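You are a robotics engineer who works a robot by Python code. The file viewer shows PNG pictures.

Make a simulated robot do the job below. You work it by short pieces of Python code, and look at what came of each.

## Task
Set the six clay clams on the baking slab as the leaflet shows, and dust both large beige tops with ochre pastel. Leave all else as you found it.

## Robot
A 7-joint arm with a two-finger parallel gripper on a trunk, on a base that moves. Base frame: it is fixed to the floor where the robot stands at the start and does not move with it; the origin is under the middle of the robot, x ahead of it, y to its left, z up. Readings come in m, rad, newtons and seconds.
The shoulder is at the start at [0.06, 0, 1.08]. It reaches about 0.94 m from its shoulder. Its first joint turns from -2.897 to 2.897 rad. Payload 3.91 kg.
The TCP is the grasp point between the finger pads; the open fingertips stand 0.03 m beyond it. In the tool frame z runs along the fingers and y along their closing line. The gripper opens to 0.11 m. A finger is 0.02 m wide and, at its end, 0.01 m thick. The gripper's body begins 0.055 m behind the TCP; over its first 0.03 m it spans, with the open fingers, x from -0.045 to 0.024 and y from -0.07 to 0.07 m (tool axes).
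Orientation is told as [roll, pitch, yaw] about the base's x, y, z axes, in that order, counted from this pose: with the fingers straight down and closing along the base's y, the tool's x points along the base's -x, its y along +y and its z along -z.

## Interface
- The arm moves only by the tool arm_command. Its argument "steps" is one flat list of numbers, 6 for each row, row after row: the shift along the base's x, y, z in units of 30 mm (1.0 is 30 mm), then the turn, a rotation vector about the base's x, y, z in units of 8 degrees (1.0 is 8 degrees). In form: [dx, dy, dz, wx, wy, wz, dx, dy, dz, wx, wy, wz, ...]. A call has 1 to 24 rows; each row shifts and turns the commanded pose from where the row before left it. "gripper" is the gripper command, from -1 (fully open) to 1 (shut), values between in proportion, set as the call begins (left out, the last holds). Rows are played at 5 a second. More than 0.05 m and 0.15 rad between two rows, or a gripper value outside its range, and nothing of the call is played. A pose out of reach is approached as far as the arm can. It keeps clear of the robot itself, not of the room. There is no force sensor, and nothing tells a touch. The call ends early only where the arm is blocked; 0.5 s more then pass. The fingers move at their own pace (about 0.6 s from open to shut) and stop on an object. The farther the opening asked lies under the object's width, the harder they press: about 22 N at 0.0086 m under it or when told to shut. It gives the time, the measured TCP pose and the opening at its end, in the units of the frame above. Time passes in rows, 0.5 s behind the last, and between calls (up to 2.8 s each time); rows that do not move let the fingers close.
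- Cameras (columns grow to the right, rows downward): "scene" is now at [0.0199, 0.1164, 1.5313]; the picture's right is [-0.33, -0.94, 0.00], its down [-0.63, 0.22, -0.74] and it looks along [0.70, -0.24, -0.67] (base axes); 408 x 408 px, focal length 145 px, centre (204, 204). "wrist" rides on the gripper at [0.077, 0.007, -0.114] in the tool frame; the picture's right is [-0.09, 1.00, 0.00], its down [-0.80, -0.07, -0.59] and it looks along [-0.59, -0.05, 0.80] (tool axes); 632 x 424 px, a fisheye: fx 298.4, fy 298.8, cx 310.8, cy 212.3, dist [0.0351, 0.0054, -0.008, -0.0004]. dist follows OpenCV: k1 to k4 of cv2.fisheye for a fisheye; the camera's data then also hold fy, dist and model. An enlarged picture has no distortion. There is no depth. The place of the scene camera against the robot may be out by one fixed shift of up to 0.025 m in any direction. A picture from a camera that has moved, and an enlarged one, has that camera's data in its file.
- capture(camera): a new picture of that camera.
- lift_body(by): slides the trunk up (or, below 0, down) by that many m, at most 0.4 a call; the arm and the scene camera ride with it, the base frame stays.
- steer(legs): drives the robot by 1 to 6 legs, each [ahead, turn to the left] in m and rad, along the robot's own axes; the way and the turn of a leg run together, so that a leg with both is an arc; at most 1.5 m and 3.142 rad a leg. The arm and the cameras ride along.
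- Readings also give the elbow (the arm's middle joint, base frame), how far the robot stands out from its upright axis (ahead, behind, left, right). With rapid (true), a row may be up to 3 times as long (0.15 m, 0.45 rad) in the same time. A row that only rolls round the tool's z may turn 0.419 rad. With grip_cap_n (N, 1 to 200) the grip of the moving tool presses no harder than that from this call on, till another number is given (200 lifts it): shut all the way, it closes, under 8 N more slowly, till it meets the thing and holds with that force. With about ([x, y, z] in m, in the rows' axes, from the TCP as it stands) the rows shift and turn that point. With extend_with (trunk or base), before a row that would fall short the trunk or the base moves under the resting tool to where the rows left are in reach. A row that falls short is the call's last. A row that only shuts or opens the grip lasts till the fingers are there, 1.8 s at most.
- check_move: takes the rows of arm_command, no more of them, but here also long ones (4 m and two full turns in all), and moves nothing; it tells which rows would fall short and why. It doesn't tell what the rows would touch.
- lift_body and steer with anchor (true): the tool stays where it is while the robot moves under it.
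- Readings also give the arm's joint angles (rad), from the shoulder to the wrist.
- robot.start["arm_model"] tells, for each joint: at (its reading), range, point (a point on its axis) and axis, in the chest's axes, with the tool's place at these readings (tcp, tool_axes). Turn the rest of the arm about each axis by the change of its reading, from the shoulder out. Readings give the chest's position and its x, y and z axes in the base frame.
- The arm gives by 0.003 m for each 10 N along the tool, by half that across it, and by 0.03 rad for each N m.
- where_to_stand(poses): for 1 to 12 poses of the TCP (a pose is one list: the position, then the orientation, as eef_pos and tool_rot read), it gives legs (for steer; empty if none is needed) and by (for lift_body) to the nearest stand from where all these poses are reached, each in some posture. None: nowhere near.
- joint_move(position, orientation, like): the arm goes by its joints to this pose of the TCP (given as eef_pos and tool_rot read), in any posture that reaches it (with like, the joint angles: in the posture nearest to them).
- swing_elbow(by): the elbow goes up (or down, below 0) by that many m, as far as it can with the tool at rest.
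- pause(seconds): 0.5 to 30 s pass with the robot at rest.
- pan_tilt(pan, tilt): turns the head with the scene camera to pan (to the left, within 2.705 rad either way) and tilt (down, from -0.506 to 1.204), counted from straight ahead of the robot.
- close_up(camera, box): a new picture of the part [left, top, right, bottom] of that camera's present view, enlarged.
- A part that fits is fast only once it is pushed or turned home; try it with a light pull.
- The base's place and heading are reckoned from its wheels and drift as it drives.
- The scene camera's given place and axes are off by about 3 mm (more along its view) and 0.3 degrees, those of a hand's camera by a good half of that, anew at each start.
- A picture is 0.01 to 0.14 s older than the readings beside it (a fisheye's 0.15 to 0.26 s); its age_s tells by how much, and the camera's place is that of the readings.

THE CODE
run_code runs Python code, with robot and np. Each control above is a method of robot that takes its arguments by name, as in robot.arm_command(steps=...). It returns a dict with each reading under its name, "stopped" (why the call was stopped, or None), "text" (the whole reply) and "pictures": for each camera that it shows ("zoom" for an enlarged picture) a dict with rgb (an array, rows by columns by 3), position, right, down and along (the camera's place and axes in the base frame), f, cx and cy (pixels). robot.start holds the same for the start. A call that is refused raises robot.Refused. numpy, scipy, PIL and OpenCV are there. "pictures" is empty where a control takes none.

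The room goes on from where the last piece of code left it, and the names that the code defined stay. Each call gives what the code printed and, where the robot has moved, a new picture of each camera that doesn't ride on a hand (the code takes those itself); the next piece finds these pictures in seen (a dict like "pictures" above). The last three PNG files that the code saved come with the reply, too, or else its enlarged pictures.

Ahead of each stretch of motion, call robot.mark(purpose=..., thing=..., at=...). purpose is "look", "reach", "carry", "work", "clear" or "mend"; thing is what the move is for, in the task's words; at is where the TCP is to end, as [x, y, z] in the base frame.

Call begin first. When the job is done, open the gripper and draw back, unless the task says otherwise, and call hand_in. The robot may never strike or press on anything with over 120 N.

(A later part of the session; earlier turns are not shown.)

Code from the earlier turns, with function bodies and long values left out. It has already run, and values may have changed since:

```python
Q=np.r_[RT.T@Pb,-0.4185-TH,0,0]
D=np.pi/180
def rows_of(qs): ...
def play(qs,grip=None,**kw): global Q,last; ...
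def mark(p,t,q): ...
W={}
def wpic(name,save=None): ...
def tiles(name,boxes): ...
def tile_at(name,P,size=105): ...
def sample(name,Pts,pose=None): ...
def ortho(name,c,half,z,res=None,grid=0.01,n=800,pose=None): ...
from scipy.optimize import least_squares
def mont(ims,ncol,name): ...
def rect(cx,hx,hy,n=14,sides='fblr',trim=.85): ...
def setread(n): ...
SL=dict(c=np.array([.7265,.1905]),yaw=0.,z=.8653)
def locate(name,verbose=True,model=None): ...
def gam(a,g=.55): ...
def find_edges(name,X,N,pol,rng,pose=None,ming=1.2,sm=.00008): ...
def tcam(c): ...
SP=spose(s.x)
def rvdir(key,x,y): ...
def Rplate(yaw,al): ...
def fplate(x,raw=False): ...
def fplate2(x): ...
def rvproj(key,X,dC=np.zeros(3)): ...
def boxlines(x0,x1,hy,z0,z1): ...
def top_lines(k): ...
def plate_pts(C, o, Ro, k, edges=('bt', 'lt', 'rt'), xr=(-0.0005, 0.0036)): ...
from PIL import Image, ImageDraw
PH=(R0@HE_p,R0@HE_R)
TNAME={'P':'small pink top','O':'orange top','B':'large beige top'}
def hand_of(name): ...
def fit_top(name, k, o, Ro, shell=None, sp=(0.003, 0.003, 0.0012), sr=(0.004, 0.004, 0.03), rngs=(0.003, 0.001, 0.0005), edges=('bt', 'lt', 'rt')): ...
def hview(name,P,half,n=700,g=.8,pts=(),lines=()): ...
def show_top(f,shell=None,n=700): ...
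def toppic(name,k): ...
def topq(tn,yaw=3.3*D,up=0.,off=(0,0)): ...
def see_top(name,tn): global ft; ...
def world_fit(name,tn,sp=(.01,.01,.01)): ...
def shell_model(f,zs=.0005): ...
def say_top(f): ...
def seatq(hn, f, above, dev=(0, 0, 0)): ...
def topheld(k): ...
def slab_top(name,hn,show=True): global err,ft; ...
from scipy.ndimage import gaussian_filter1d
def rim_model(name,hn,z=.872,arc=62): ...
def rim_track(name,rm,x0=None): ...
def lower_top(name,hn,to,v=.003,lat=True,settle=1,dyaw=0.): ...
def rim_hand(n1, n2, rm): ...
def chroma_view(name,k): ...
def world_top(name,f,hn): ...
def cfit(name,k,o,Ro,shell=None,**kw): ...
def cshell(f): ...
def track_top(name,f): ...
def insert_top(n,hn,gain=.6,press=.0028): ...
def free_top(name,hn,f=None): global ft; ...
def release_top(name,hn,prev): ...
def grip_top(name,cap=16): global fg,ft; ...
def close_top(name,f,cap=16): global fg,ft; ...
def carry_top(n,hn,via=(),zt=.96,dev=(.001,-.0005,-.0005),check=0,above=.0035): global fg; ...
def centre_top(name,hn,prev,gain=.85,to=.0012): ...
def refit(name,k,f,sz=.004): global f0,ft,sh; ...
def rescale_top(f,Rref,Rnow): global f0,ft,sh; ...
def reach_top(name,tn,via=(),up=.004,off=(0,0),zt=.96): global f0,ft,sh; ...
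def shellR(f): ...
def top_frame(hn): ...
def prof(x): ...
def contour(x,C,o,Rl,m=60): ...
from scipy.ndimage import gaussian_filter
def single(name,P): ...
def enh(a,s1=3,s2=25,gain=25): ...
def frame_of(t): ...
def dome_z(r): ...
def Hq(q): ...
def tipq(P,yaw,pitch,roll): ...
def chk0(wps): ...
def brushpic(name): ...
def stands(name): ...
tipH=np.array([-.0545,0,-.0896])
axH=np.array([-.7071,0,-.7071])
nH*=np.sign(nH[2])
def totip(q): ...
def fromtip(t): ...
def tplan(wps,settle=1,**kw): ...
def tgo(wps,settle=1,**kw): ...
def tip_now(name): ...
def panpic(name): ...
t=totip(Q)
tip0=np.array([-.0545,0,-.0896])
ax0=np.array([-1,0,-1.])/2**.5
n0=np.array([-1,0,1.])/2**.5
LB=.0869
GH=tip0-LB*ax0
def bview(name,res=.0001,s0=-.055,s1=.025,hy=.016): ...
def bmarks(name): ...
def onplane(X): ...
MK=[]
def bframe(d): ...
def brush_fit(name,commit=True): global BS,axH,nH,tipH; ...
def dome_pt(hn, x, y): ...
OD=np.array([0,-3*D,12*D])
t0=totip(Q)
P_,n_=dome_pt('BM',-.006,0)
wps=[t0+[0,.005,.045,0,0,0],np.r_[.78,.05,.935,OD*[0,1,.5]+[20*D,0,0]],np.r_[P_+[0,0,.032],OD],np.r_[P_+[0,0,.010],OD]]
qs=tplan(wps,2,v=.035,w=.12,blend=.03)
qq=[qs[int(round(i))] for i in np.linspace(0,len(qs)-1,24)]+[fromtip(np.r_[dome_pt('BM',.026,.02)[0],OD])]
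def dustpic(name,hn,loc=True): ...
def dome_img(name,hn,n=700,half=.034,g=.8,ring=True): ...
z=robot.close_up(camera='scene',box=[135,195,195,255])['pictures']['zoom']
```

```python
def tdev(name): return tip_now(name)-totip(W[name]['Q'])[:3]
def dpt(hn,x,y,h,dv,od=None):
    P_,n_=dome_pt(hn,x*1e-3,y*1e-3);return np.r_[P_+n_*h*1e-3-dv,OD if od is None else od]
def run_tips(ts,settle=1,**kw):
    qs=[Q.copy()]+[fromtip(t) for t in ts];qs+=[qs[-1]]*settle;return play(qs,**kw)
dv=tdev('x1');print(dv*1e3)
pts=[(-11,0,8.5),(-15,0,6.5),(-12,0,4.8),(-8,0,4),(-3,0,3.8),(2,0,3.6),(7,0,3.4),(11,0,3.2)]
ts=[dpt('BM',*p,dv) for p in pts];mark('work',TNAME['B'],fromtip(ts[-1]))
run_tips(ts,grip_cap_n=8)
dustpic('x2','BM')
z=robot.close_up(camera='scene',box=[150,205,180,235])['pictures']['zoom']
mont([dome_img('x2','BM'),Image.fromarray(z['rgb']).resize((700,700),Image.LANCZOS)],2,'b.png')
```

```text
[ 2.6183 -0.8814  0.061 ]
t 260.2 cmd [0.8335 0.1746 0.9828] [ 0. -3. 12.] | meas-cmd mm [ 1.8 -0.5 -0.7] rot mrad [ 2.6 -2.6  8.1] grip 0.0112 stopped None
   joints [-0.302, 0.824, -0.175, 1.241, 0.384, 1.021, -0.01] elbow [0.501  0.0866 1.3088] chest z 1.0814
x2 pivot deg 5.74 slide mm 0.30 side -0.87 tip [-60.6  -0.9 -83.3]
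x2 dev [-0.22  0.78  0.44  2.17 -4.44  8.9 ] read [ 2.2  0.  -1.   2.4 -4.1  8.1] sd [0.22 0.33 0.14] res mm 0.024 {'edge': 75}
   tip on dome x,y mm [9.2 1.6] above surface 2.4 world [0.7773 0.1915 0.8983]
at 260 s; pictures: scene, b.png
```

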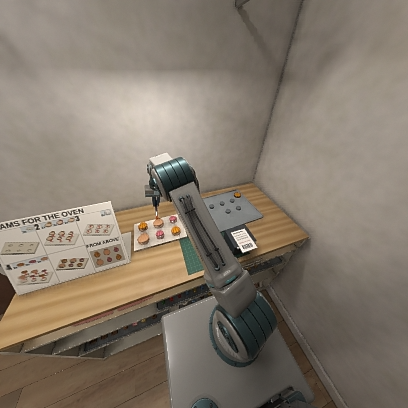

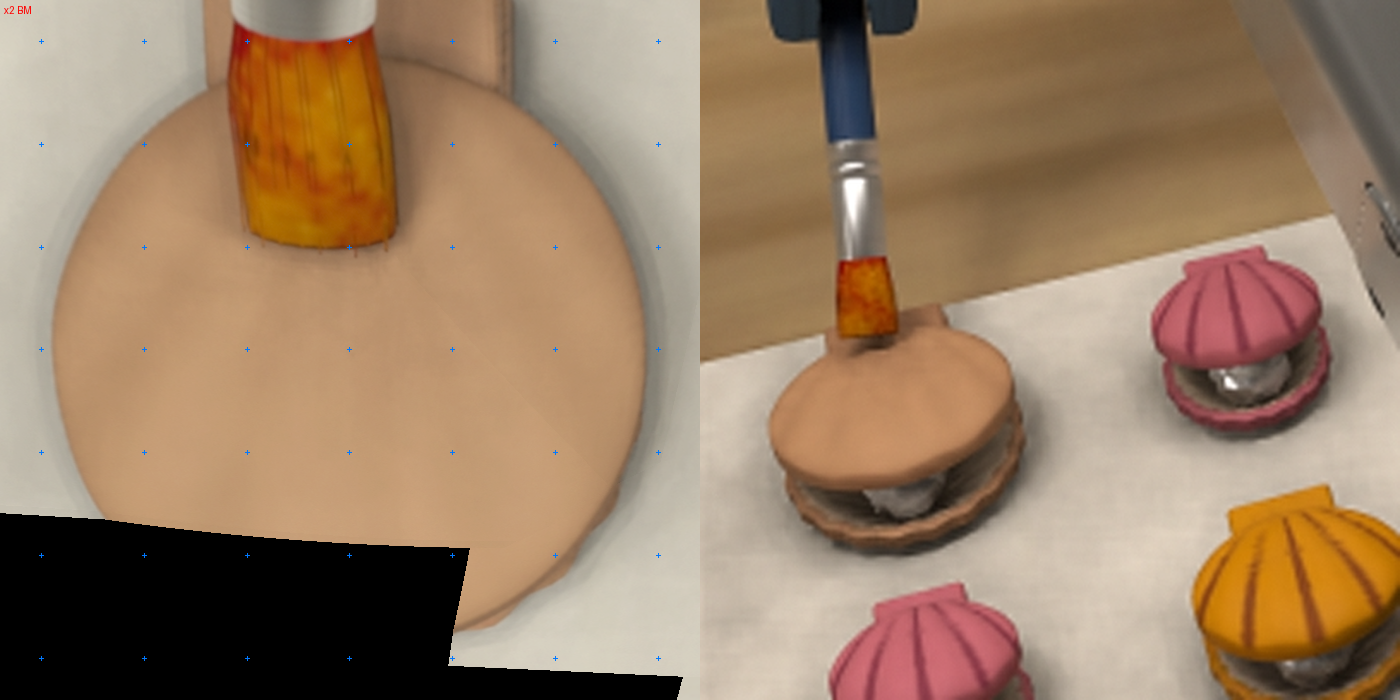

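```python
dv=tdev('x2');print(dv*1e3)
def look(name,hn,loc=True,file='b.png'):
    dustpic(name,hn,loc)
    box=[150,205,180,235] if hn=='BM' else [130,222,160,252]
    z=robot.close_up(camera='scene',box=box)['pictures']['zoom'];W[name]['scene']=z
    mont([dome_img(name,hn),Image.fromarray(z['rgb']).resize((700,700),Image.LANCZOS)],2,file)
ts=[dpt('BM',*p,dv) for p in[(9.5,1.5,1.),(11,1.5,-.4)]]
run_tips(ts);look('x3','BM')
```

```text
[0.0083 0.4661 0.224 ]
t 260.9 cmd [0.8346 0.1745 0.9793] [ 0. -3. 12.] | meas-cmd mm [ 3.4 -1.3 -0.5] rot mrad [ 2.6 -4.6  3.1] grip 0.0112 stopped None
   joints [-0.298, 0.829, -0.173, 1.239, 0.386, 1.016, -0.014] elbow [0.5023 0.0849 1.3091] chest z 1.0814
x3 pivot deg 5.77 slide mm 0.30 side -0.87 tip [-60.6  -0.9 -83.3]
x3 dev [ 2.52  0.99  0.96  1.99 -6.08  8.07] read [ 3.4 -1.   0.5  2.5 -5.3  4.1] sd [0.22 0.33 0.14] res mm 0.025 {'edge': 75}
   tip on dome x,y mm [13.6  1.7] above surface 1.4 world [0.7812 0.1917 0.8952]
at 261 s; pictures: scene, b.png
```

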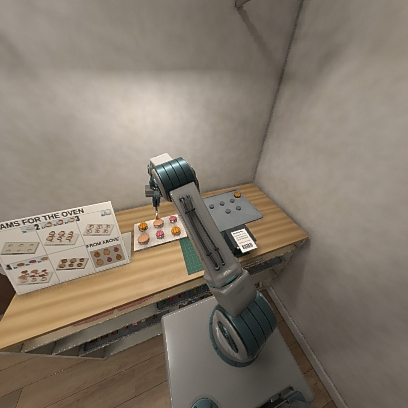

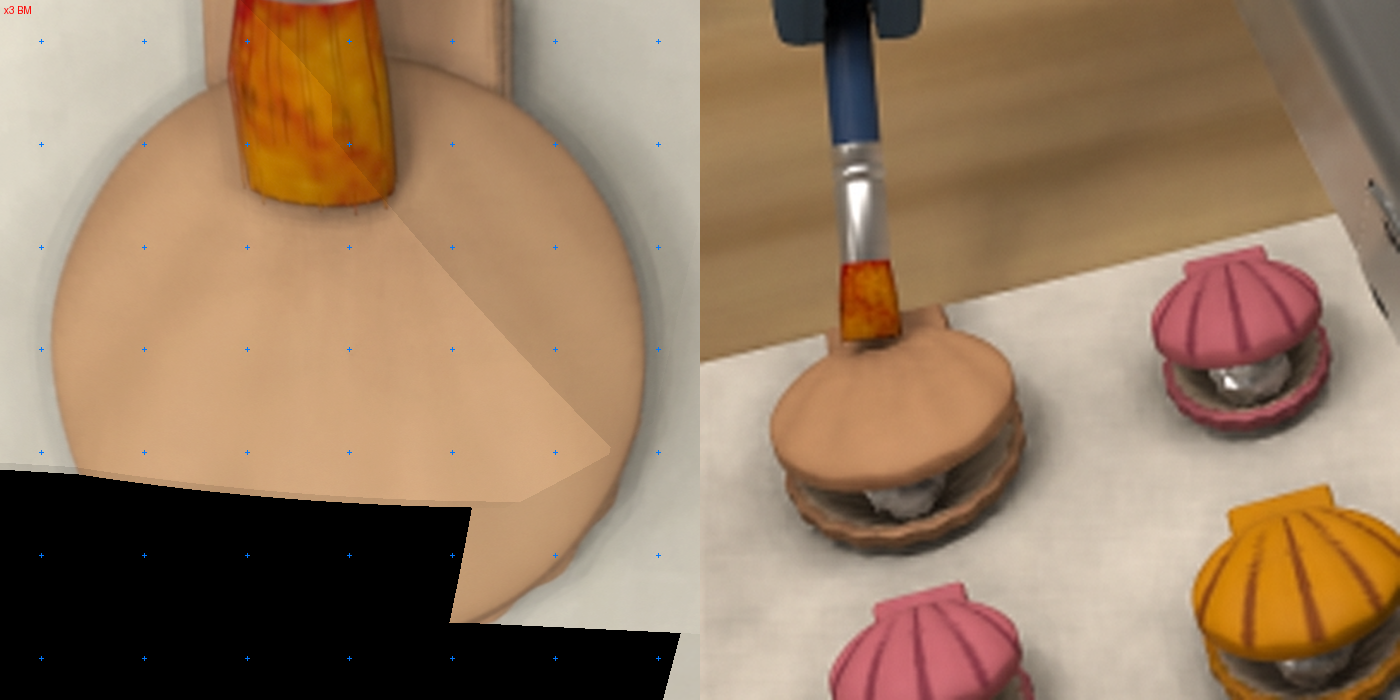

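```python
t=totip(Q);t[2]-=.0026;t[0]-=.0006
run_tips([t],settle=2);look('x4','BM')
```

```text
t 261.6 cmd [0.834  0.1745 0.9767] [ 0. -3. 12.] | meas-cmd mm [ 3.1 -1.1  1.3] rot mrad [ 2.6 -7.6  4.1] grip 0.0113 stopped None
   joints [-0.298, 0.831, -0.173, 1.241, 0.386, 1.011, -0.014] elbow [0.4994 0.085  1.3105] chest z 1.0814
x4 pivot deg 7.45 slide mm 0.27 side 0.10 tip [-62.2   0.1 -81.3]
x4 dev [ 3.68  0.2   1.64  1.94 -9.09  5.94] read [ 3.2 -1.4  1.6  2.  -8.1  4.4] sd [0.21 0.32 0.14] res mm 0.018 {'edge': 75}
   tip on dome x,y mm [12.8  1.6] above surface 0.9 world [0.7804 0.1915 0.8952]
at 262 s; pictures: scene, b.png
```

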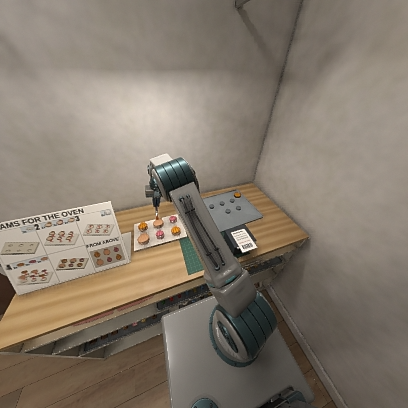

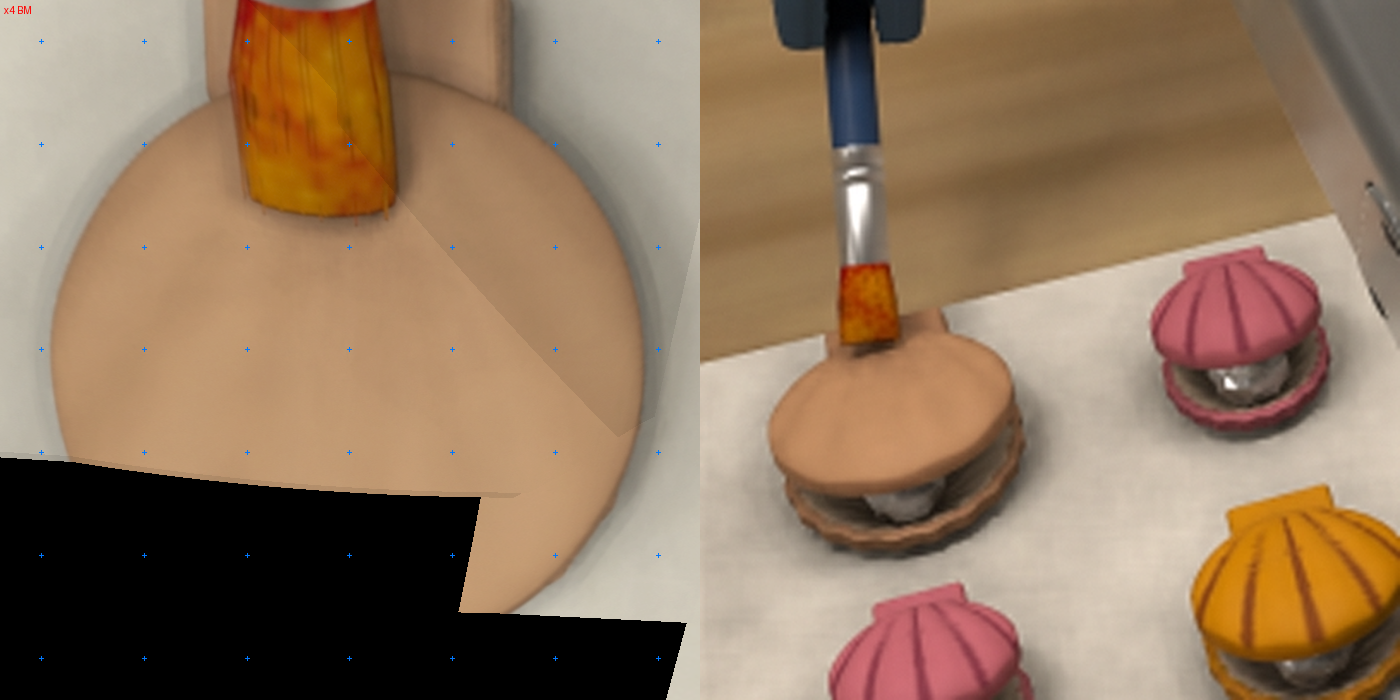

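```python
dv=np.array([.0028,.0005,.0007])
ts=[dpt('BM',*p,dv) for p in[(15,1.5,0.),(18,1.5,-.3),(21,1.5,-.5)]]
print(np.array(ts)[:,:3],totip(Q)[:3])
run_tips(ts,settle=2);look('x5','BM')
```

```text
[[0.7794 0.1909 0.8925]
 [0.782  0.1909 0.8905]
 [0.7845 0.1909 0.8885]] [0.7761 0.1915 0.8941]
t 262.7 cmd [0.8424 0.1739 0.9711] [ 0. -3. 12.] | meas-cmd mm [ 2.7 -1.6 -0.8] rot mrad [ 2.6 -4.6  4.1] grip 0.0113 stopped None
   joints [-0.29, 0.864, -0.171, 1.201, 0.387, 1.023, -0.014] elbow [0.5107 0.087  1.299 ] chest z 1.0814
x5 pivot deg 13.21 slide mm 0.15 side 1.04 tip [-67.   1. -74.]
x5 dev [ 3.29  0.45 -0.58  2.25 -5.27  7.61] read [ 2.6 -1.5 -1.   2.2 -4.2  4.9] sd [0.2  0.32 0.15] res mm 0.019 {'edge': 72}
   tip on dome x,y mm [15.3  0.5] above surface 1.6 world [0.7828 0.1905 0.8946]
at 263 s; pictures: scene, b.png
```

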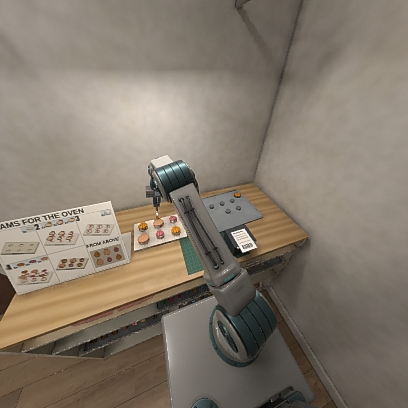

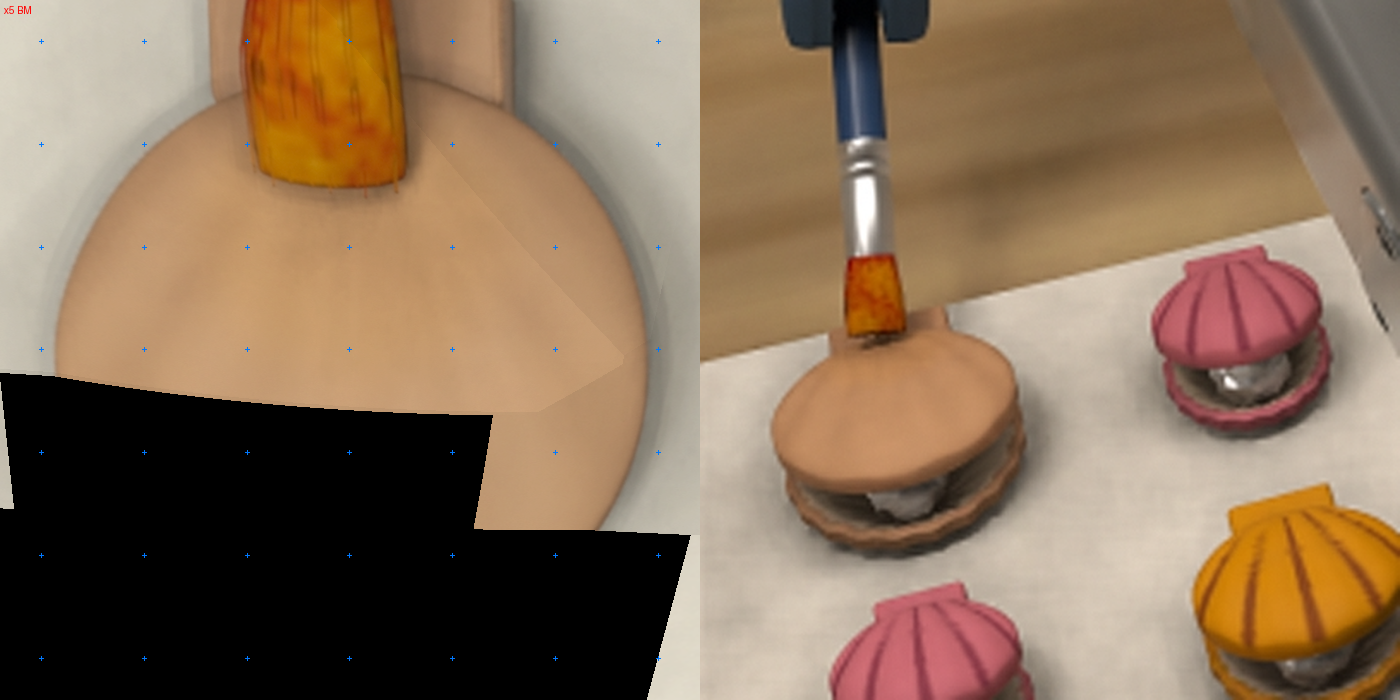

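```python
def hue_img(name,hn,n=500,half=.034):
    o,Rl=top_frame(hn);s=half-(np.arange(n)+.5)/n*2*half;X,Y=np.meshgrid(s,s,indexing='ij');r=np.minimum(np.hypot(X,Y),.029)
    v=dict(W[name]);v['tiles']=[W[name]['tiles'][2]];W['_t']=v
    a=sample('_t',o+np.stack([X-.03275,Y,dome_z(r)],-1)@Rl.T).astype(np.float32)+1;a=gaussian_filter(a,(2,2,0))
    c=np.log(a[...,1]/a[...,2]);m=np.median(c[(r<.025)&(a.sum(2)>100)&(np.abs(Y)>.012)]);im=Image.fromarray(np.clip(128+(c-m)*900,0,255).astype(np.uint8)).convert('RGB');ImageDraw.Draw(im).text((4,4),name,fill=(255,0,0));return im
mont([hue_img(n,'BM') for n in('x1','x2','x3','x4','x5')]+[Image.fromarray(W['x5']['scene']['rgb']).resize((500,500))],3,'a.png')
z=robot.close_up(camera='scene',box=[152,210,164,222])['pictures']['zoom']
wpic('x5b');setread('x5b');tiles('x5b',[[270,10,335,75]])
mont([Image.fromarray(z['rgb']).resize((700,700),Image.LANCZOS),Image.fromarray(W['x5b']['tiles'][0]['rgb'])],2,'b.png')
```

```text
at 263 s; pictures: a.png, b.png
```

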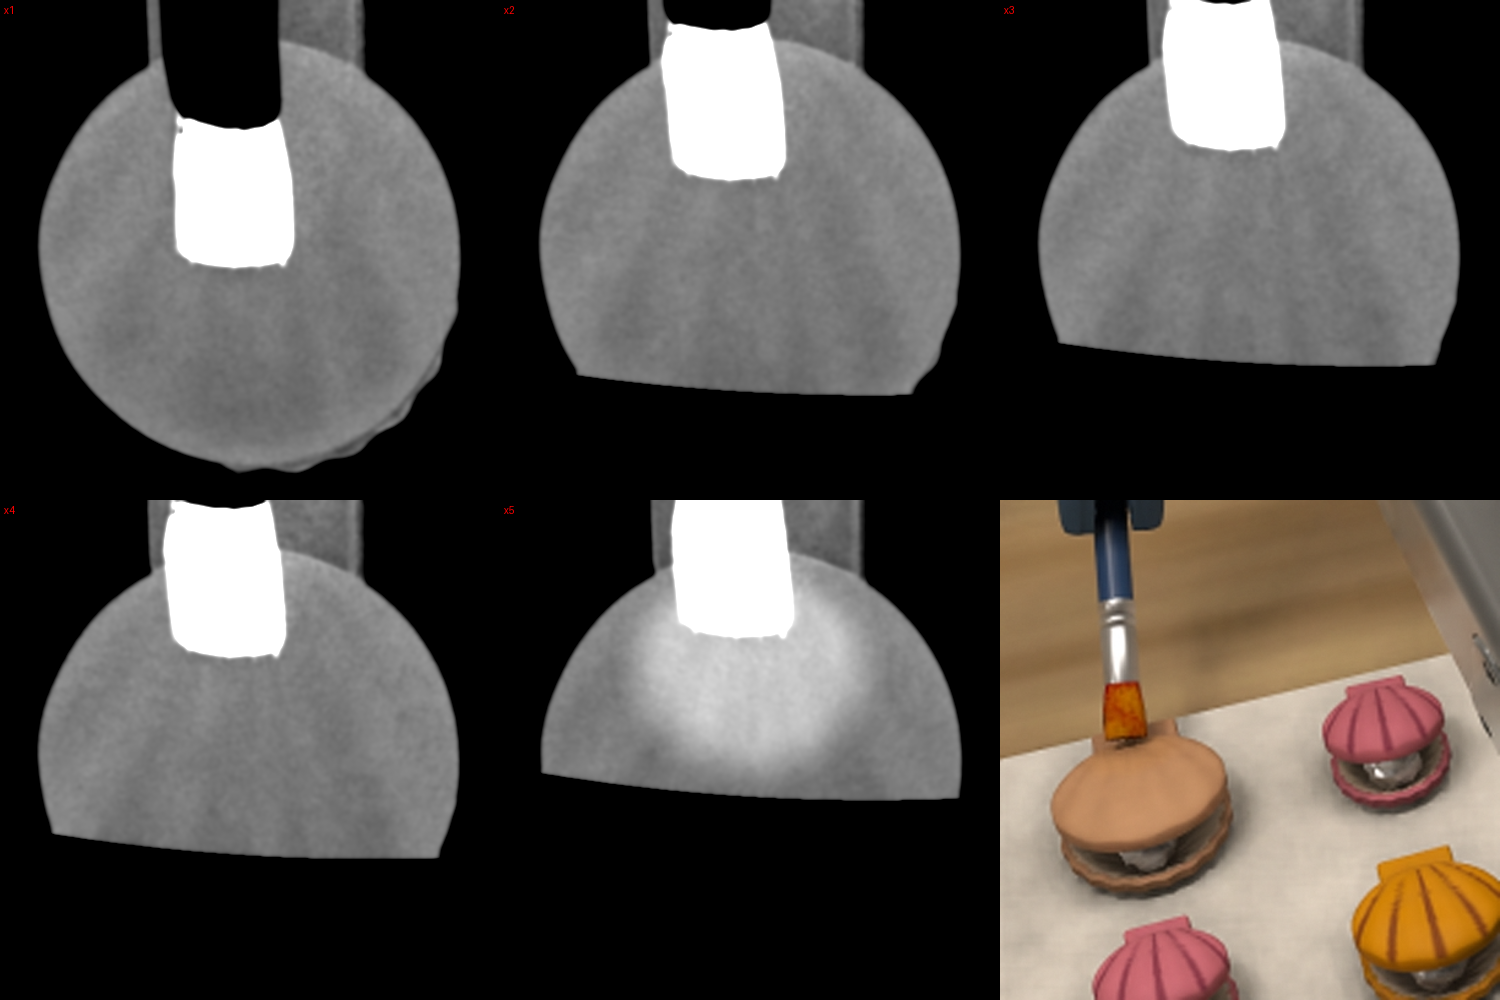

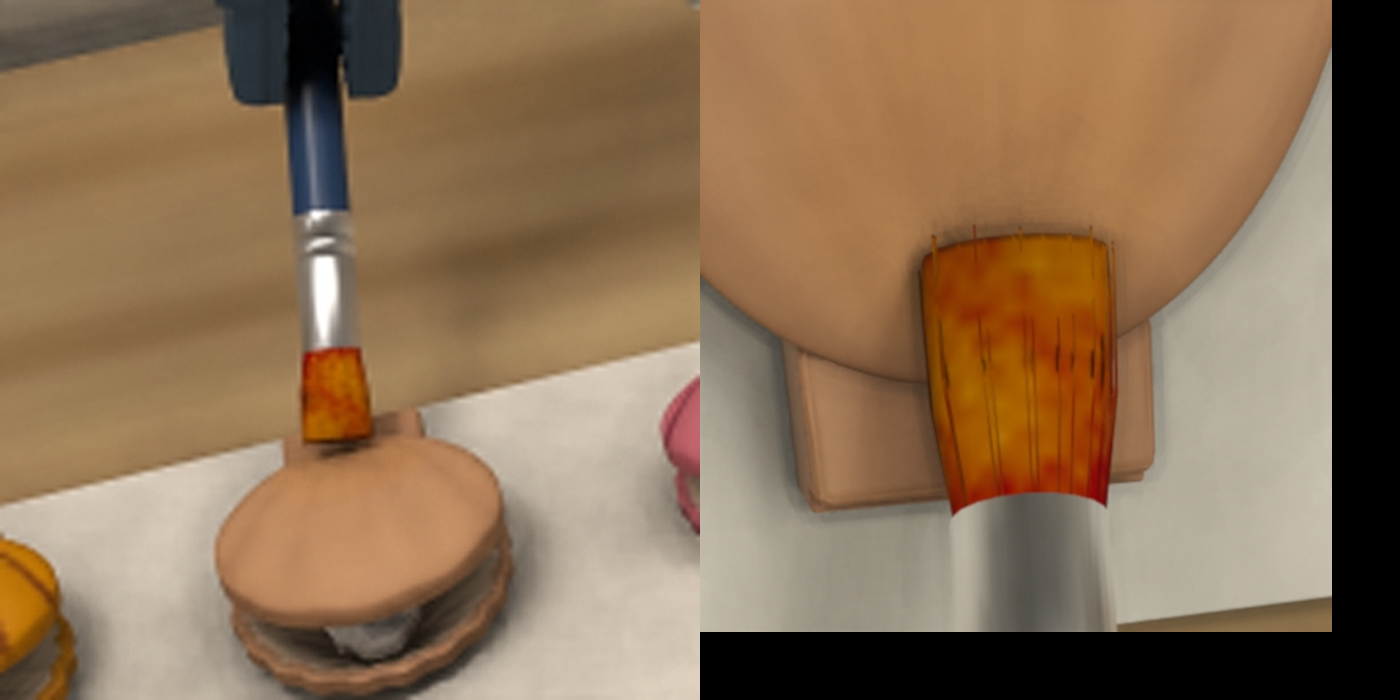

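```python
from scipy.interpolate import splprep,splev
def tip_of(d,side=None):
    a,n=bframe(d);return GH+(LB+BS[1])*a+[0,tipH[1] if side is None else side,0]
def sweep(hn,xy,dv,h=1.9,feed=.06,d0=0.,incl=30*D,roll=12*D,yaw=0.,step=5.,land=None,lift=None,off=(0,0),settle=2,cap=10,blendn=3,hfun=None):
    # xy: points on the dome (mm); the hand moves as though the brush gave by 'feed' degrees for each mm
    xy=np.array(xy,float);tck,u=splprep(xy.T,s=0,k=min(2,len(xy)-1));P=np.array(splev(np.linspace(0,1,600),tck)).T
    S=np.r_[0,np.cumsum(np.linalg.norm(np.diff(P,axis=0),axis=1))];n=int(np.ceil(S[-1]/step));ss=np.linspace(0,S[-1],n+1)
    P=np.c_[np.interp(ss,S,P[:,0]),np.interp(ss,S,P[:,1])];qs=[]
    def pose(p,hh,d,pitch):
        P_,n_=dome_pt(hn,(p[0]+off[0])*1e-3,(p[1]+off[1])*1e-3);q=np.array([0,0,0,yaw,pitch,roll]);q[:3]=P_+n_*hh*1e-3-dv-Hq(q)@tip_of(d);return q
    for i,(p,s) in enumerate(zip(P,ss)):
        d=BS[0]+(d0+feed*s)*D;pit=45*D-d-incl
        if land is None: pit=Q[4]+(pit-Q[4])*min(1,i/blendn)
        qs.append(pose(p,h+(hfun(*p) if hfun else 0),d,pit))
    if land is None: qs=[Q.copy()]+qs[1:]
    else:
        a=qs[0].copy();a[2]+=land*1e-3;a[:2]-=.6*(qs[1][:2]-qs[0][:2]);b=totip(a);t0=totip(Q);zt=max(t0[2],dome_pt(hn,-.009,0)[0][2]+.008)
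        wps=([np.r_[t0[:2],zt,t0[3:]]] if zt>t0[2]+.002 else [])+([np.r_[b[:2],zt,b[3:]]] if zt>b[2]+.002 else [])+[b]
        qs=tplan(wps,0,v=.014,w=.1,blend=.008)+qs
    if lift:
        a=qs[-1].copy();a[2]+=lift*.4e-3;a[:2]+=.6*(qs[-1][:2]-qs[-2][:2]);b=a.copy();b[2]+=lift*.6e-3;qs+=[a,b]
    print('path mm %.0f rows %d planned pivot %.1f'%(S[-1],len(qs)-1,d/D))
    mark('work',TNAME['B'],qs[-1]);return play(qs+[qs[-1]]*settle,grip_cap_n=cap)
def dose_img(name,hn,n=700,half=.034,ti=2,gain=200):
    o,Rl=top_frame(hn);s=half-(np.arange(n)+.5)/n*2*half;X,Y=np.meshgrid(s,s,indexing='ij');r=np.minimum(np.hypot(X,Y),.029)
    v=dict(W[name]);v['tiles']=[W[name]['tiles'][ti]];W['_t']=v
    a=sample('_t',o+np.stack([X-.03275,Y,dome_z(r)],-1)@Rl.T).astype(np.float32)+1;a=gaussian_filter(a,(2,2,0))
    c=np.log(a[...,1]/a[...,2]);im=Image.fromarray(np.clip(c*gain,0,255).astype(np.uint8)).convert('RGB');d=ImageDraw.Draw(im);d.text((4,4),name,fill=(255,0,0))
    for x in np.arange(-.025,.0251,.00625):
        for y in np.arange(-.025,.0251,.00625):
            if np.hypot(x,y)<.0275: px,py=(half-y)/2/half*n,(half-x)/2/half*n;d.text((px-10,py-5),'%.2f'%c[int(py),int(px)],fill=(255,60,60))
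    return im
dv=np.array([.003,.0004,.0002])
sweep('BM',[(15.5,.5),(18,6),(18,11),(20,4),(20,-4),(17,-13),(11,-18),(9,-9),(9,0),(9,9),(8,19)],dv,h=1.5,feed=.06,d0=.3)
look('x6','BM');dose_img('x6','BM').save('a.png')
```

```text
path mm 82 rows 17 planned pivot 18.4
t 266.8 cmd [0.8393 0.1942 0.963 ] [ 0.  -3.4 12. ] | meas-cmd mm [ 2.3 -1.3 -1.3] rot mrad [-6.4 -2.2  4.6] grip 0.0112 stopped None
   joints [-0.34, 0.874, -0.195, 1.206, 0.403, 1.0, 0.005] elbow [0.5101 0.1047 1.2965] chest z 1.0809
x6 pivot deg 18.06 slide mm -0.43 side -1.06 tip [-70.1  -1.1 -67.3]
x6 dev [ 2.26  0.35 -1.1  -5.55 -2.5   7.55] read [ 2.1 -1.7 -1.  -5.8 -2.2  5. ] sd [0.17 0.32 0.11] res mm 0.020 {'edge': 72}
   tip on dome x,y mm [ 8.8 16.6] above surface -1.5 world [0.7756 0.2066 0.8915]
at 267 s; pictures: scene, b.png, a.png
```

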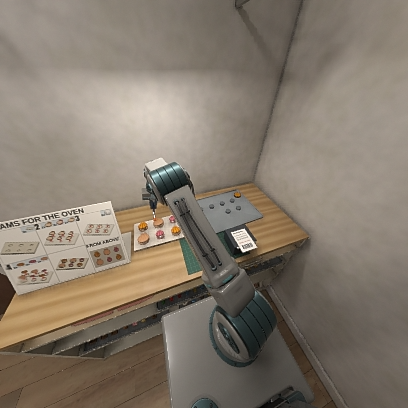

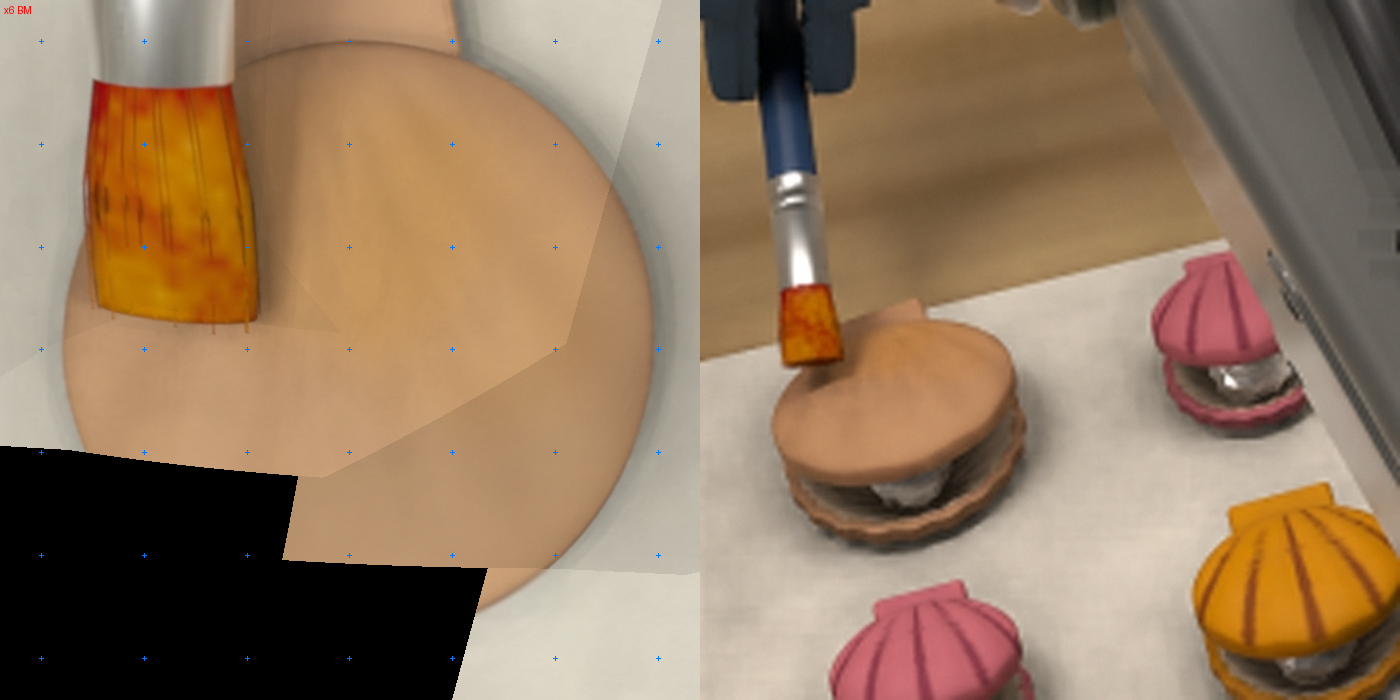

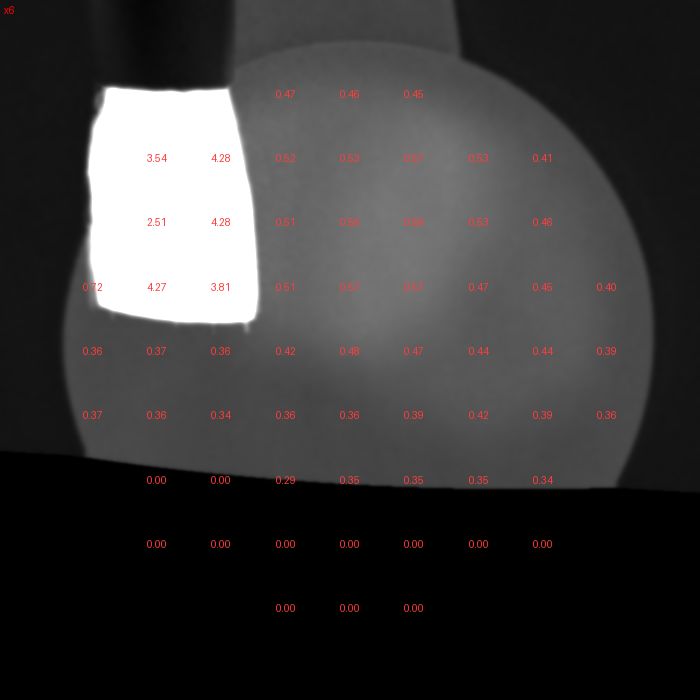

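```python
def bview(name,res=.0001,s0=-.06,s1=.04,hy=.014):
    s=np.arange(s0,s1,res);y=np.arange(-hy,hy,res)
    return sample(name,tip0+s[None,:,None]*ax0-y[:,None,None]*np.array([0,1.,0]),PH),s,y
ims=[]
for n in('w2','x1','x5','x6'):
    im=gam(bview(n)[0],.8);d=ImageDraw.Draw(im);m=bmarks(n);print(n,m.round(2))
    for s_ in m[:2]: d.line([((s_+60)*10,0),((s_+60)*10,40)],fill=(0,255,0))
    ims.append(im)
mont(ims,1,'a.png')
wpic('x6b');W['x6b']['pose']=W['x6']['pose'];tiles('x6b',[[255,130,375,250],[230,0,340,110]])
z=robot.close_up(camera='scene',box=[138,180,183,225])['pictures']['zoom']
mont([gam(W['x6b']['tiles'][0]['rgb'],.6),gam(W['x6b']['tiles'][1]['rgb'],.9),Image.fromarray(z['rgb']).resize((632,632),Image.LANCZOS),gam(W['w4']['tiles'][2]['rgb'],.6)],2,'b.png')
```

```text
w2 [-45.49 -17.     0.15]
x1 [-43.81 -12.2   -0.5 ]
x5 [-42.82  -7.1    0.15]
x6 [-43.21  -4.99  -0.9 ]
at 267 s; pictures: a.png, b.png
```

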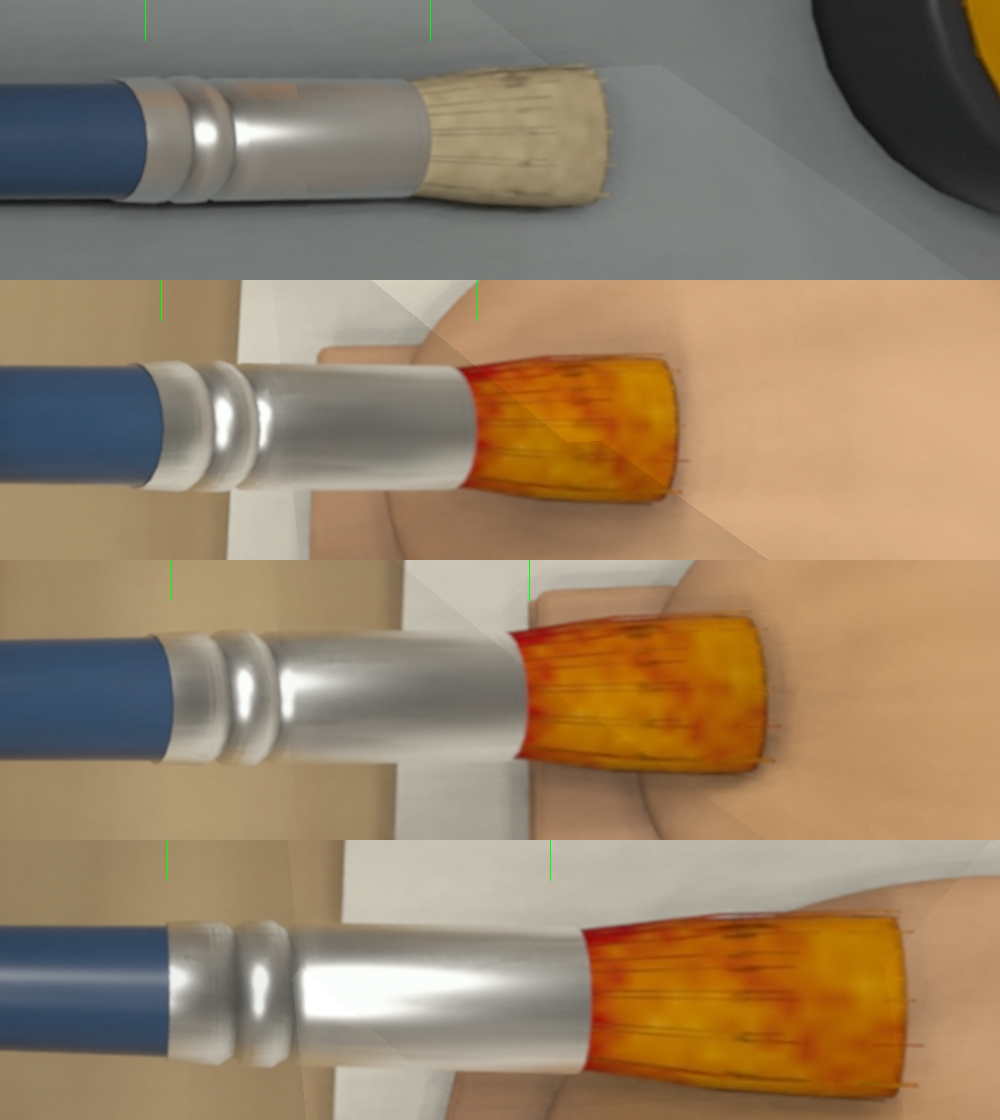

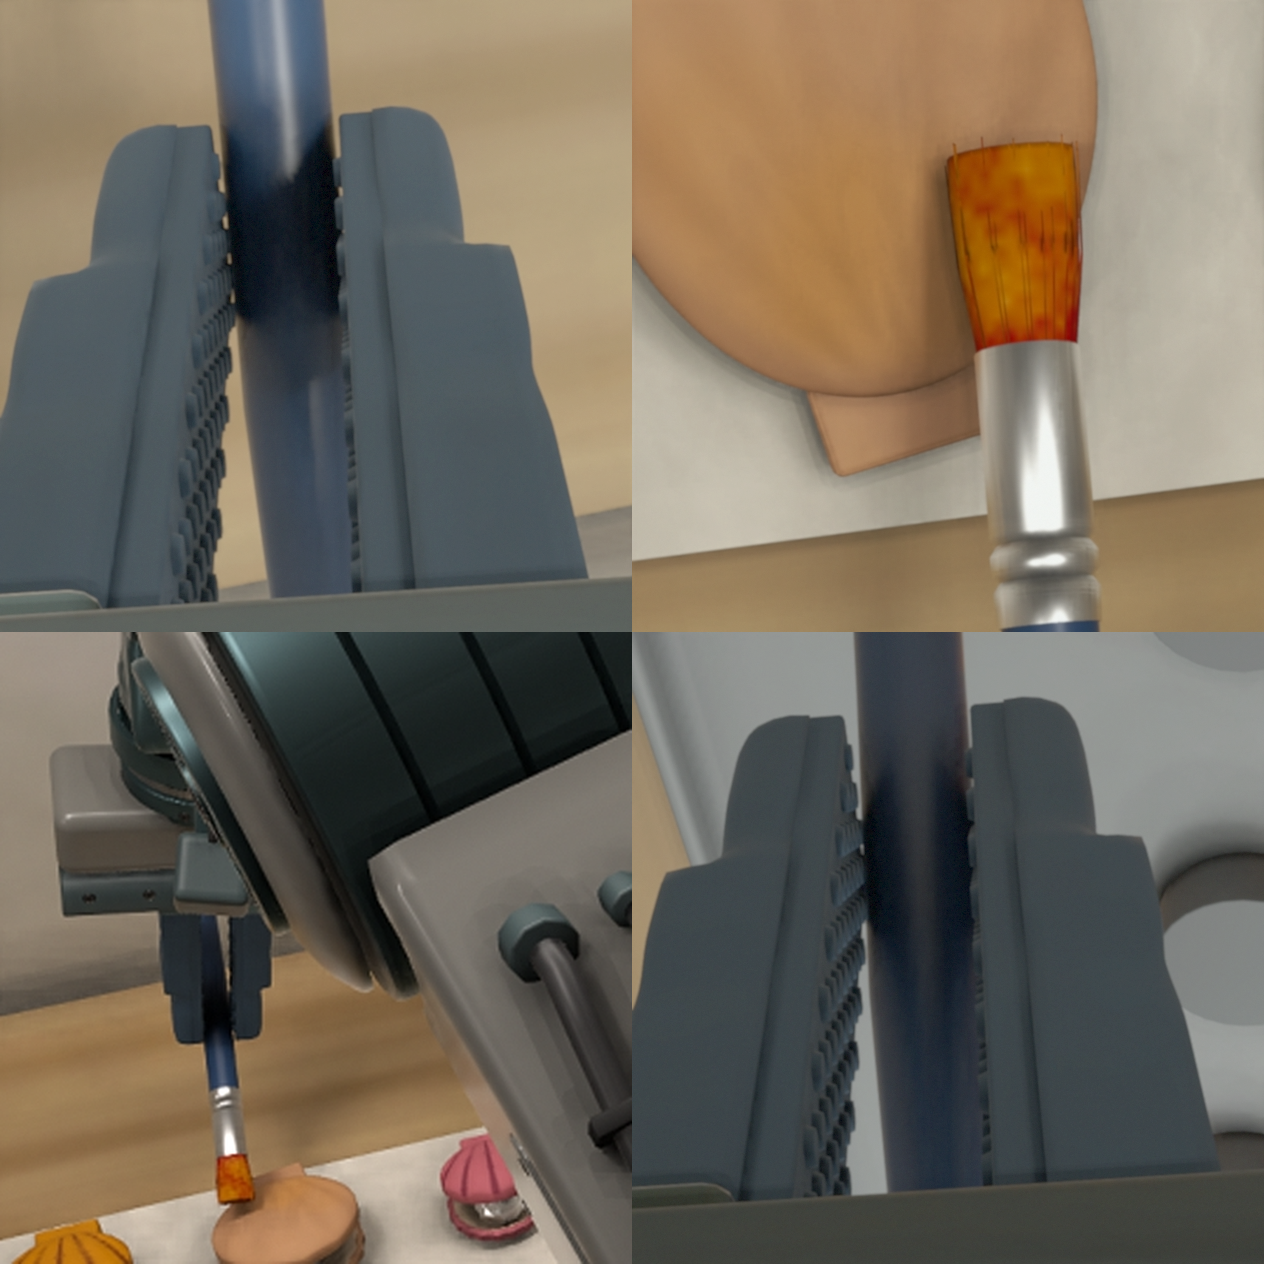

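```python
def bfeat(name):
    a,s,y=bview(name,s1=.05);a=a.astype(float)+4
    def width(lo,hi,c):
        p=c[:,(s>lo)&(s<hi)].mean(1);g=gaussian_filter1d(p,1.5,order=1)
        def sub(j): return y[j]+.0001*.5*(g[j-1]-g[j+1])/(g[j-1]-2*g[j]+g[j+1])
        j1=g[3:len(y)//2-20].argmax()+3;j2=g[len(y)//2+20:-3].argmin()+len(y)//2+20;return -(sub(j1)+sub(j2))/2,sub(j2)-sub(j1)
    RB=np.log(a[...,0]/a[...,2]);y1,w1=width(-.052,-.049,-RB)
    c=RB[np.abs(y+y1)<.0015].mean(0);g=gaussian_filter1d(c,2,order=1)
    def pk(lo,hi,sg=1):
        k=np.where((s>lo)&(s<hi))[0];j=k[(sg*g[k]).argmax()];return s[j]+.0001*.5*(g[j-1]-g[j+1])/(g[j-1]-2*g[j]+g[j+1])
    s1=pk(-.05,-.036);s2=pk(s1+.02,s1+.06);L=s2-s1;s3=pk(s2+.5*L,min(.049,s2+.95*L),-1)
    sm=s2+.6*(s3-s2);y3,w3=width(sm-.002,sm+.002,RB)
    return np.array([s1,s2,s3,y1,w1,y3,w3])
for n in('w2','w4','x1','x2','x4','x5','x6'): print(n,(bfeat(n)*1e3).round(2))
F0=bfeat('w2');C_=PH[0];H0=(C_-tip0)@n0
MK=[]
for s_,h in zip(F0[:3],(.0059,.0033,.0012)):
    Y=tip0+s_*ax0;X=C_+(Y-C_)*((H0-h)/H0);MK.append(((X-GH)@ax0,h))
print(MK)
def bmodel(x):
    a,n=bframe(x[0]);G=GH+x[1]*a+x[2]*n
    out=[onplane(G+s*a+h*n)[0] for s,h in MK]
    sc=[H0/(H0-(G+s*a-tip0)@n0) for s in(.036,MK[1][0]+.6*(MK[2][0]-MK[1][0]))]
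    return np.array(out),np.array(sc)
W3=bfeat('x1')[6]/bmodel([5.73*D,.0003,0])[1][1]
def brush_fit(name,commit=True):
    global tipH,axH,nH,BS,GN
    m=bfeat(name)
    def f(x):
        s_,sc=bmodel(x);return np.r_[(s_-m[:3])/[.0001,.0001,.0003],(sc[0]*F0[4]-m[4])/.00008,(sc[1]*W3-m[6])/.00015,x[1]/.002,x[2]/.001]
    s=least_squares(f,[.1,0,0],x_scale=[.01,.001,.001],loss='soft_l1');x=s.x;a,n=bframe(x[0]);G=GH+x[1]*a+x[2]*n
    sc=bmodel(x)[1];y3=C_[1]+(m[5]-C_[1])/sc[1];y1=C_[1]+(m[3]-C_[1])/sc[0];yt=y3+(y3-y1)*.16
    tp=G+LB*a+[0,yt,0];print(name,'pivot deg %.2f slide mm %.2f up %.2f'%(x[0]/D,x[1]*1e3,x[2]*1e3),'tip',(tp*1e3).round(1),'res',s.fun.round(1))
    if commit: tipH,axH,nH,BS=tp,a,n,x
    return x
def tip_of(d):
    a,n=bframe(d);return GH+(LB+BS[1])*a+BS[2]*n+[0,tipH[1],0]
def on_dome(name,hn):
    o,Rl=top_frame(hn);p=Rl.T@(tip_now(name)-o)+[.03275,0,0];print('    tip on dome',(p[:2]*1e3).round(1),'z %.1f h %.1f'%(p[2]*1e3,(p[2]-dome_z(np.hypot(*p[:2])))*1e3))
for n in('x1','x2','x3','x4','x5','x6'): brush_fit(n);on_dome(n,'BM')
mont([ortho(n,[.775,.19],.04,.8825,n=700)[0] for n in('x5','x6')],2,'a.png')
```

```text
w2 [-45.49 -17.     0.94   0.15  10.89   0.32  14.18]
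w4 [-44.93   2.2   35.75   0.04  10.65  -3.88  19.58]
x1 [-43.81 -12.2    7.65  -0.52  11.59  -1.2   13.72]
x2 [-43.81 -12.13   7.68  -0.44  11.43  -1.19  13.78]
x4 [-43.51 -10.9    9.78  -0.03  11.55   0.23  14.86]
x5 [-42.81  -7.1   16.52   0.13  11.84   0.25  14.82]
x6 [-43.21  -0.71  30.38  -0.91  12.4   -2.5   17.59]
[(np.float64(0.03823611703313643), 0.0059), (np.float64(0.06752092557745734), 0.0033), (np.float64(0.0868353002430999), 0.0012)]
x1 pivot deg 5.09 slide mm -0.07 up 1.17 tip [-60.4  -0.8 -83. ] res [ 0.2 -0.5  1.9 -4.8  0.2 -0.   1.2]
    tip on dome [-5.1 -0.5] z 26.1 h 10.4
x2 pivot deg 5.17 slide mm -0.17 up 1.36 tip [-60.5  -0.8 -82.7] res [ 0.2 -0.5  2.2 -2.6 -0.1 -0.1  1.4]
    tip on dome [9.  1.5] z 18.1 h 3.0
x3 pivot deg 5.21 slide mm -0.08 up 1.16 tip [-60.5  -0.8 -82.8] res [ 0.2 -0.6  2.2 -2.9  0.1 -0.   1.2]
    tip on dome [13.6  1.7] z 15.7 h 1.9
x4 pivot deg 6.13 slide mm -0.89 up 3.31 tip [-62.1   0.9 -79.5] res [ 0.1 -0.3  1.9 -1.7 -5.3 -0.4  3.3]
    tip on dome [12.4  1.9] z 16.8 h 2.6
x5 pivot deg 12.29 slide mm -0.27 up 1.73 tip [-66.9   1.2 -73.5] res [ 0.2 -0.5  2.  -3.1 -0.3 -0.1  1.7]
    tip on dome [15.3  0.6] z 15.5 h 2.2
x6 pivot deg 25.12 slide mm -0.49 up 2.59 tip [-75.2  -0.2 -55.1] res [ 0.1 -0.4  2.4 -1.5 -4.5 -0.2  2.6]
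    tip on dome [ 0.8 15. ] z 20.8 h 7.4
at 267 s; pictures: a.png
```

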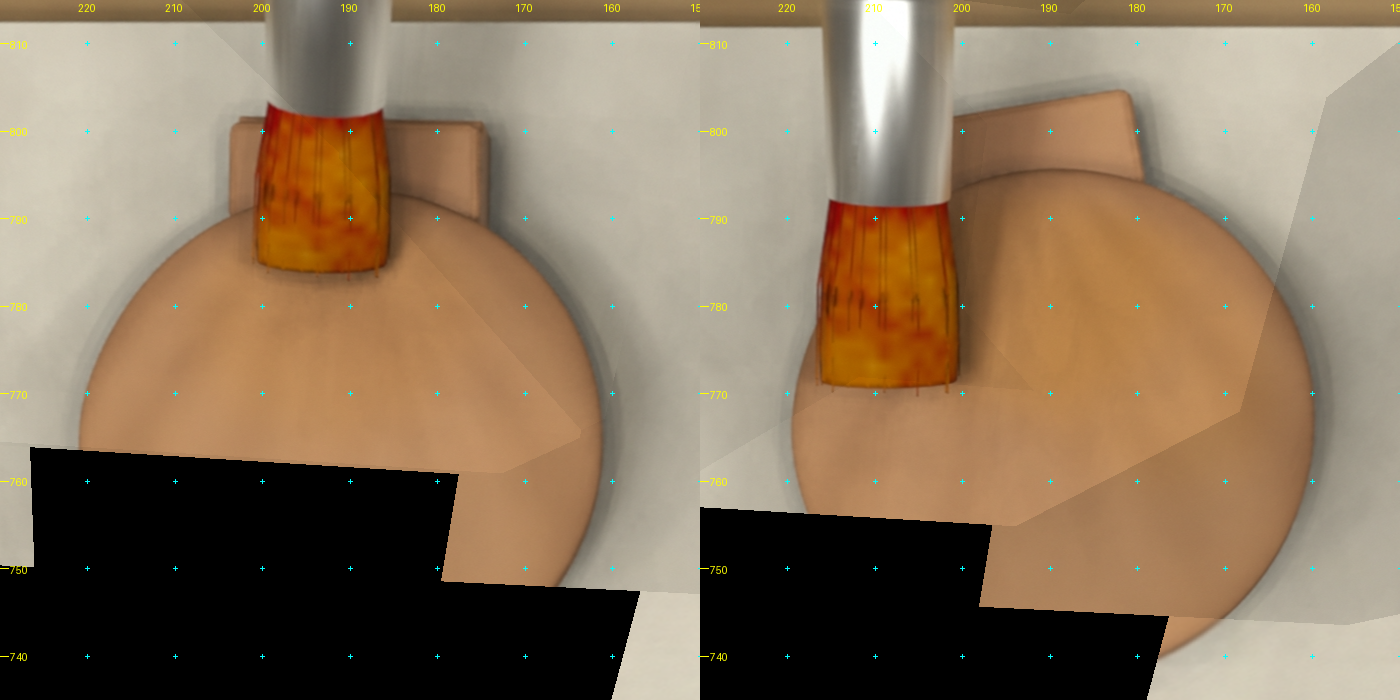

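```python
print(SP[0],[ (n,W[n]['r']['chest position'][2],tcam(W[n]['scene'])[0].round(4)) for n in('x3','x4','x5','x6')])
def scene_pose(z):
    # head camera aligned on the slab's edges in this very picture
    W['_s']=dict(z);W['_s']['tiles']=[z];P,N=rect(0,.09,.135,n=80,trim=.97);X=np.c_[SL['c']+P,np.full(len(P),SL['z'])];NN=np.c_[N,np.zeros(len(N))]
    k=(N[:,0]>.5)|(N[:,1]>.5)|(N[:,1]<-.5)|(N[:,0]<-.5);X,NN=X[k],NN[k];x=np.zeros(3)
    for rng in(.004,.002):
        rays,ok,_=find_edges('_s',X,NN,-np.ones(len(X)),rng,pose=(SP[0]+x,SP[1]),ming=.6,sm=.0004);d=rays[ok]@SP[1].T
        def f(x):
            C=SP[0]+x;return np.r_[((C+d*((SL['z']-C[2])/d[:,2])[:,None]-X[ok])*NN[ok]).sum(1)/.0003,x/[.0007,.0007,.002]]
        s=least_squares(f,x,loss='cauchy',x_scale=1e-3);x=s.x
    return (SP[0]+x,SP[1]),x,ok.sum(),np.median(np.abs(s.fun))*.3
def smarks(name,x,show=False):
    z=W[name]['scene'];pose=W[name]['spose'];W['_s']=dict(z);W['_s']['tiles']=[]
    T,H=hand_of(name);a,n=bframe(x[0]);G=T+H@(GH+x[1]*a+x[2]*n);a=H@a;n=H@n;yv=H[:,1]
    s=np.arange(.028,.1,.0002);y=np.arange(-.014,.014,.0002);im=sample('_s',G+s[None,:,None]*a-y[:,None,None]*yv+.003*n,pose).astype(float)+4
    RB=np.log(im[...,0]/im[...,2]);p=RB[:,(s>.072)&(s<.078)].mean(1);w=np.clip(p-np.percentile(p,30),0,None)**2;yc=(w*y).sum()/w.sum() if w.sum()>0 else 0;yc=np.clip(yc,-.003,.003)
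    g=gaussian_filter1d(RB[np.abs(y-yc)<.002].mean(0),2,order=1);out=[]
    for (s0,h),sg in zip(MK,(1,1,-1)):
        k=np.where(np.abs(s-s0)<.007)[0];j=k[(sg*g[k]).argmax()];sj=s[j]+.0002*.5*(g[j-1]-g[j+1])/(g[j-1]-2*g[j]+g[j+1]);d=G+sj*a-yc*yv+.003*n-pose[0];out.append(d/np.linalg.norm(d))
    return (np.array(out),Image.fromarray(im.clip(0,255).astype(np.uint8))) if show else np.array(out)
def sres(name,x,rays):
    T,H=hand_of(name);a,n=bframe(x[0]);G=GH+x[1]*a+x[2]*n;C=W[name]['spose'][0];out=[]
    for (s0,h),d in zip(MK,rays):
        e=np.cross(d,H[:,1]);e/=np.linalg.norm(e);e*=np.sign(e[2]);out.append((T+H@(G+s0*a+h*n)-C)@e)
    return np.array(out)
ims=[]
for n in('x3','x4','x5','x6'):
    W[n]['spose'],x_,no,rs=scene_pose(W[n]['scene']);print(n,(x_*1e3).round(2),no,round(rs,2))
    x=brush_fit(n);rays,im=smarks(n,x,True);ims.append(im.resize((720,280)));print('   scene residual mm',(sres(n,x,rays)*1e3).round(2))
mont(ims,2,'a.png')
```

```text
[0.1687 0.1206 1.5229] [('x3', 1.0814, array([0.1677, 0.1176, 1.5318])), ('x4', 1.0814, array([0.1679, 0.1176, 1.5318])), ('x5', 1.0814, array([0.1677, 0.1177, 1.5317])), ('x6', 1.0809, array([0.1677, 0.1178, 1.5312]))]
x3 [0.02 0.   0.12] 39 0.11
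x3 pivot deg 5.21 slide mm -0.08 up 1.16 tip [-60.5  -0.8 -82.8] res [ 0.2 -0.6  2.2 -2.9  0.1 -0.   1.2]
   scene residual mm [0.39 0.91 0.07]
x4 [0.03 0.   0.17] 38 0.12
x4 pivot deg 6.13 slide mm -0.89 up 3.31 tip [-62.1   0.9 -79.5] res [ 0.1 -0.3  1.9 -1.7 -5.3 -0.4  3.3]
   scene residual mm [1.23 1.86 1.08]
x5 [0.01 0.   0.03] 38 0.11
x5 pivot deg 12.29 slide mm -0.27 up 1.73 tip [-66.9   1.2 -73.5] res [ 0.2 -0.5  2.  -3.1 -0.3 -0.1  1.7]
   scene residual mm [0.14 0.97 0.36]
x6 [-0.04  0.   -0.39] 29 0.12
x6 pivot deg 25.12 slide mm -0.49 up 2.59 tip [-75.2  -0.2 -55.1] res [ 0.1 -0.4  2.4 -1.5 -4.5 -0.2  2.6]
   scene residual mm [0.3  0.68 0.9 ]
at 267 s; pictures: a.png
```

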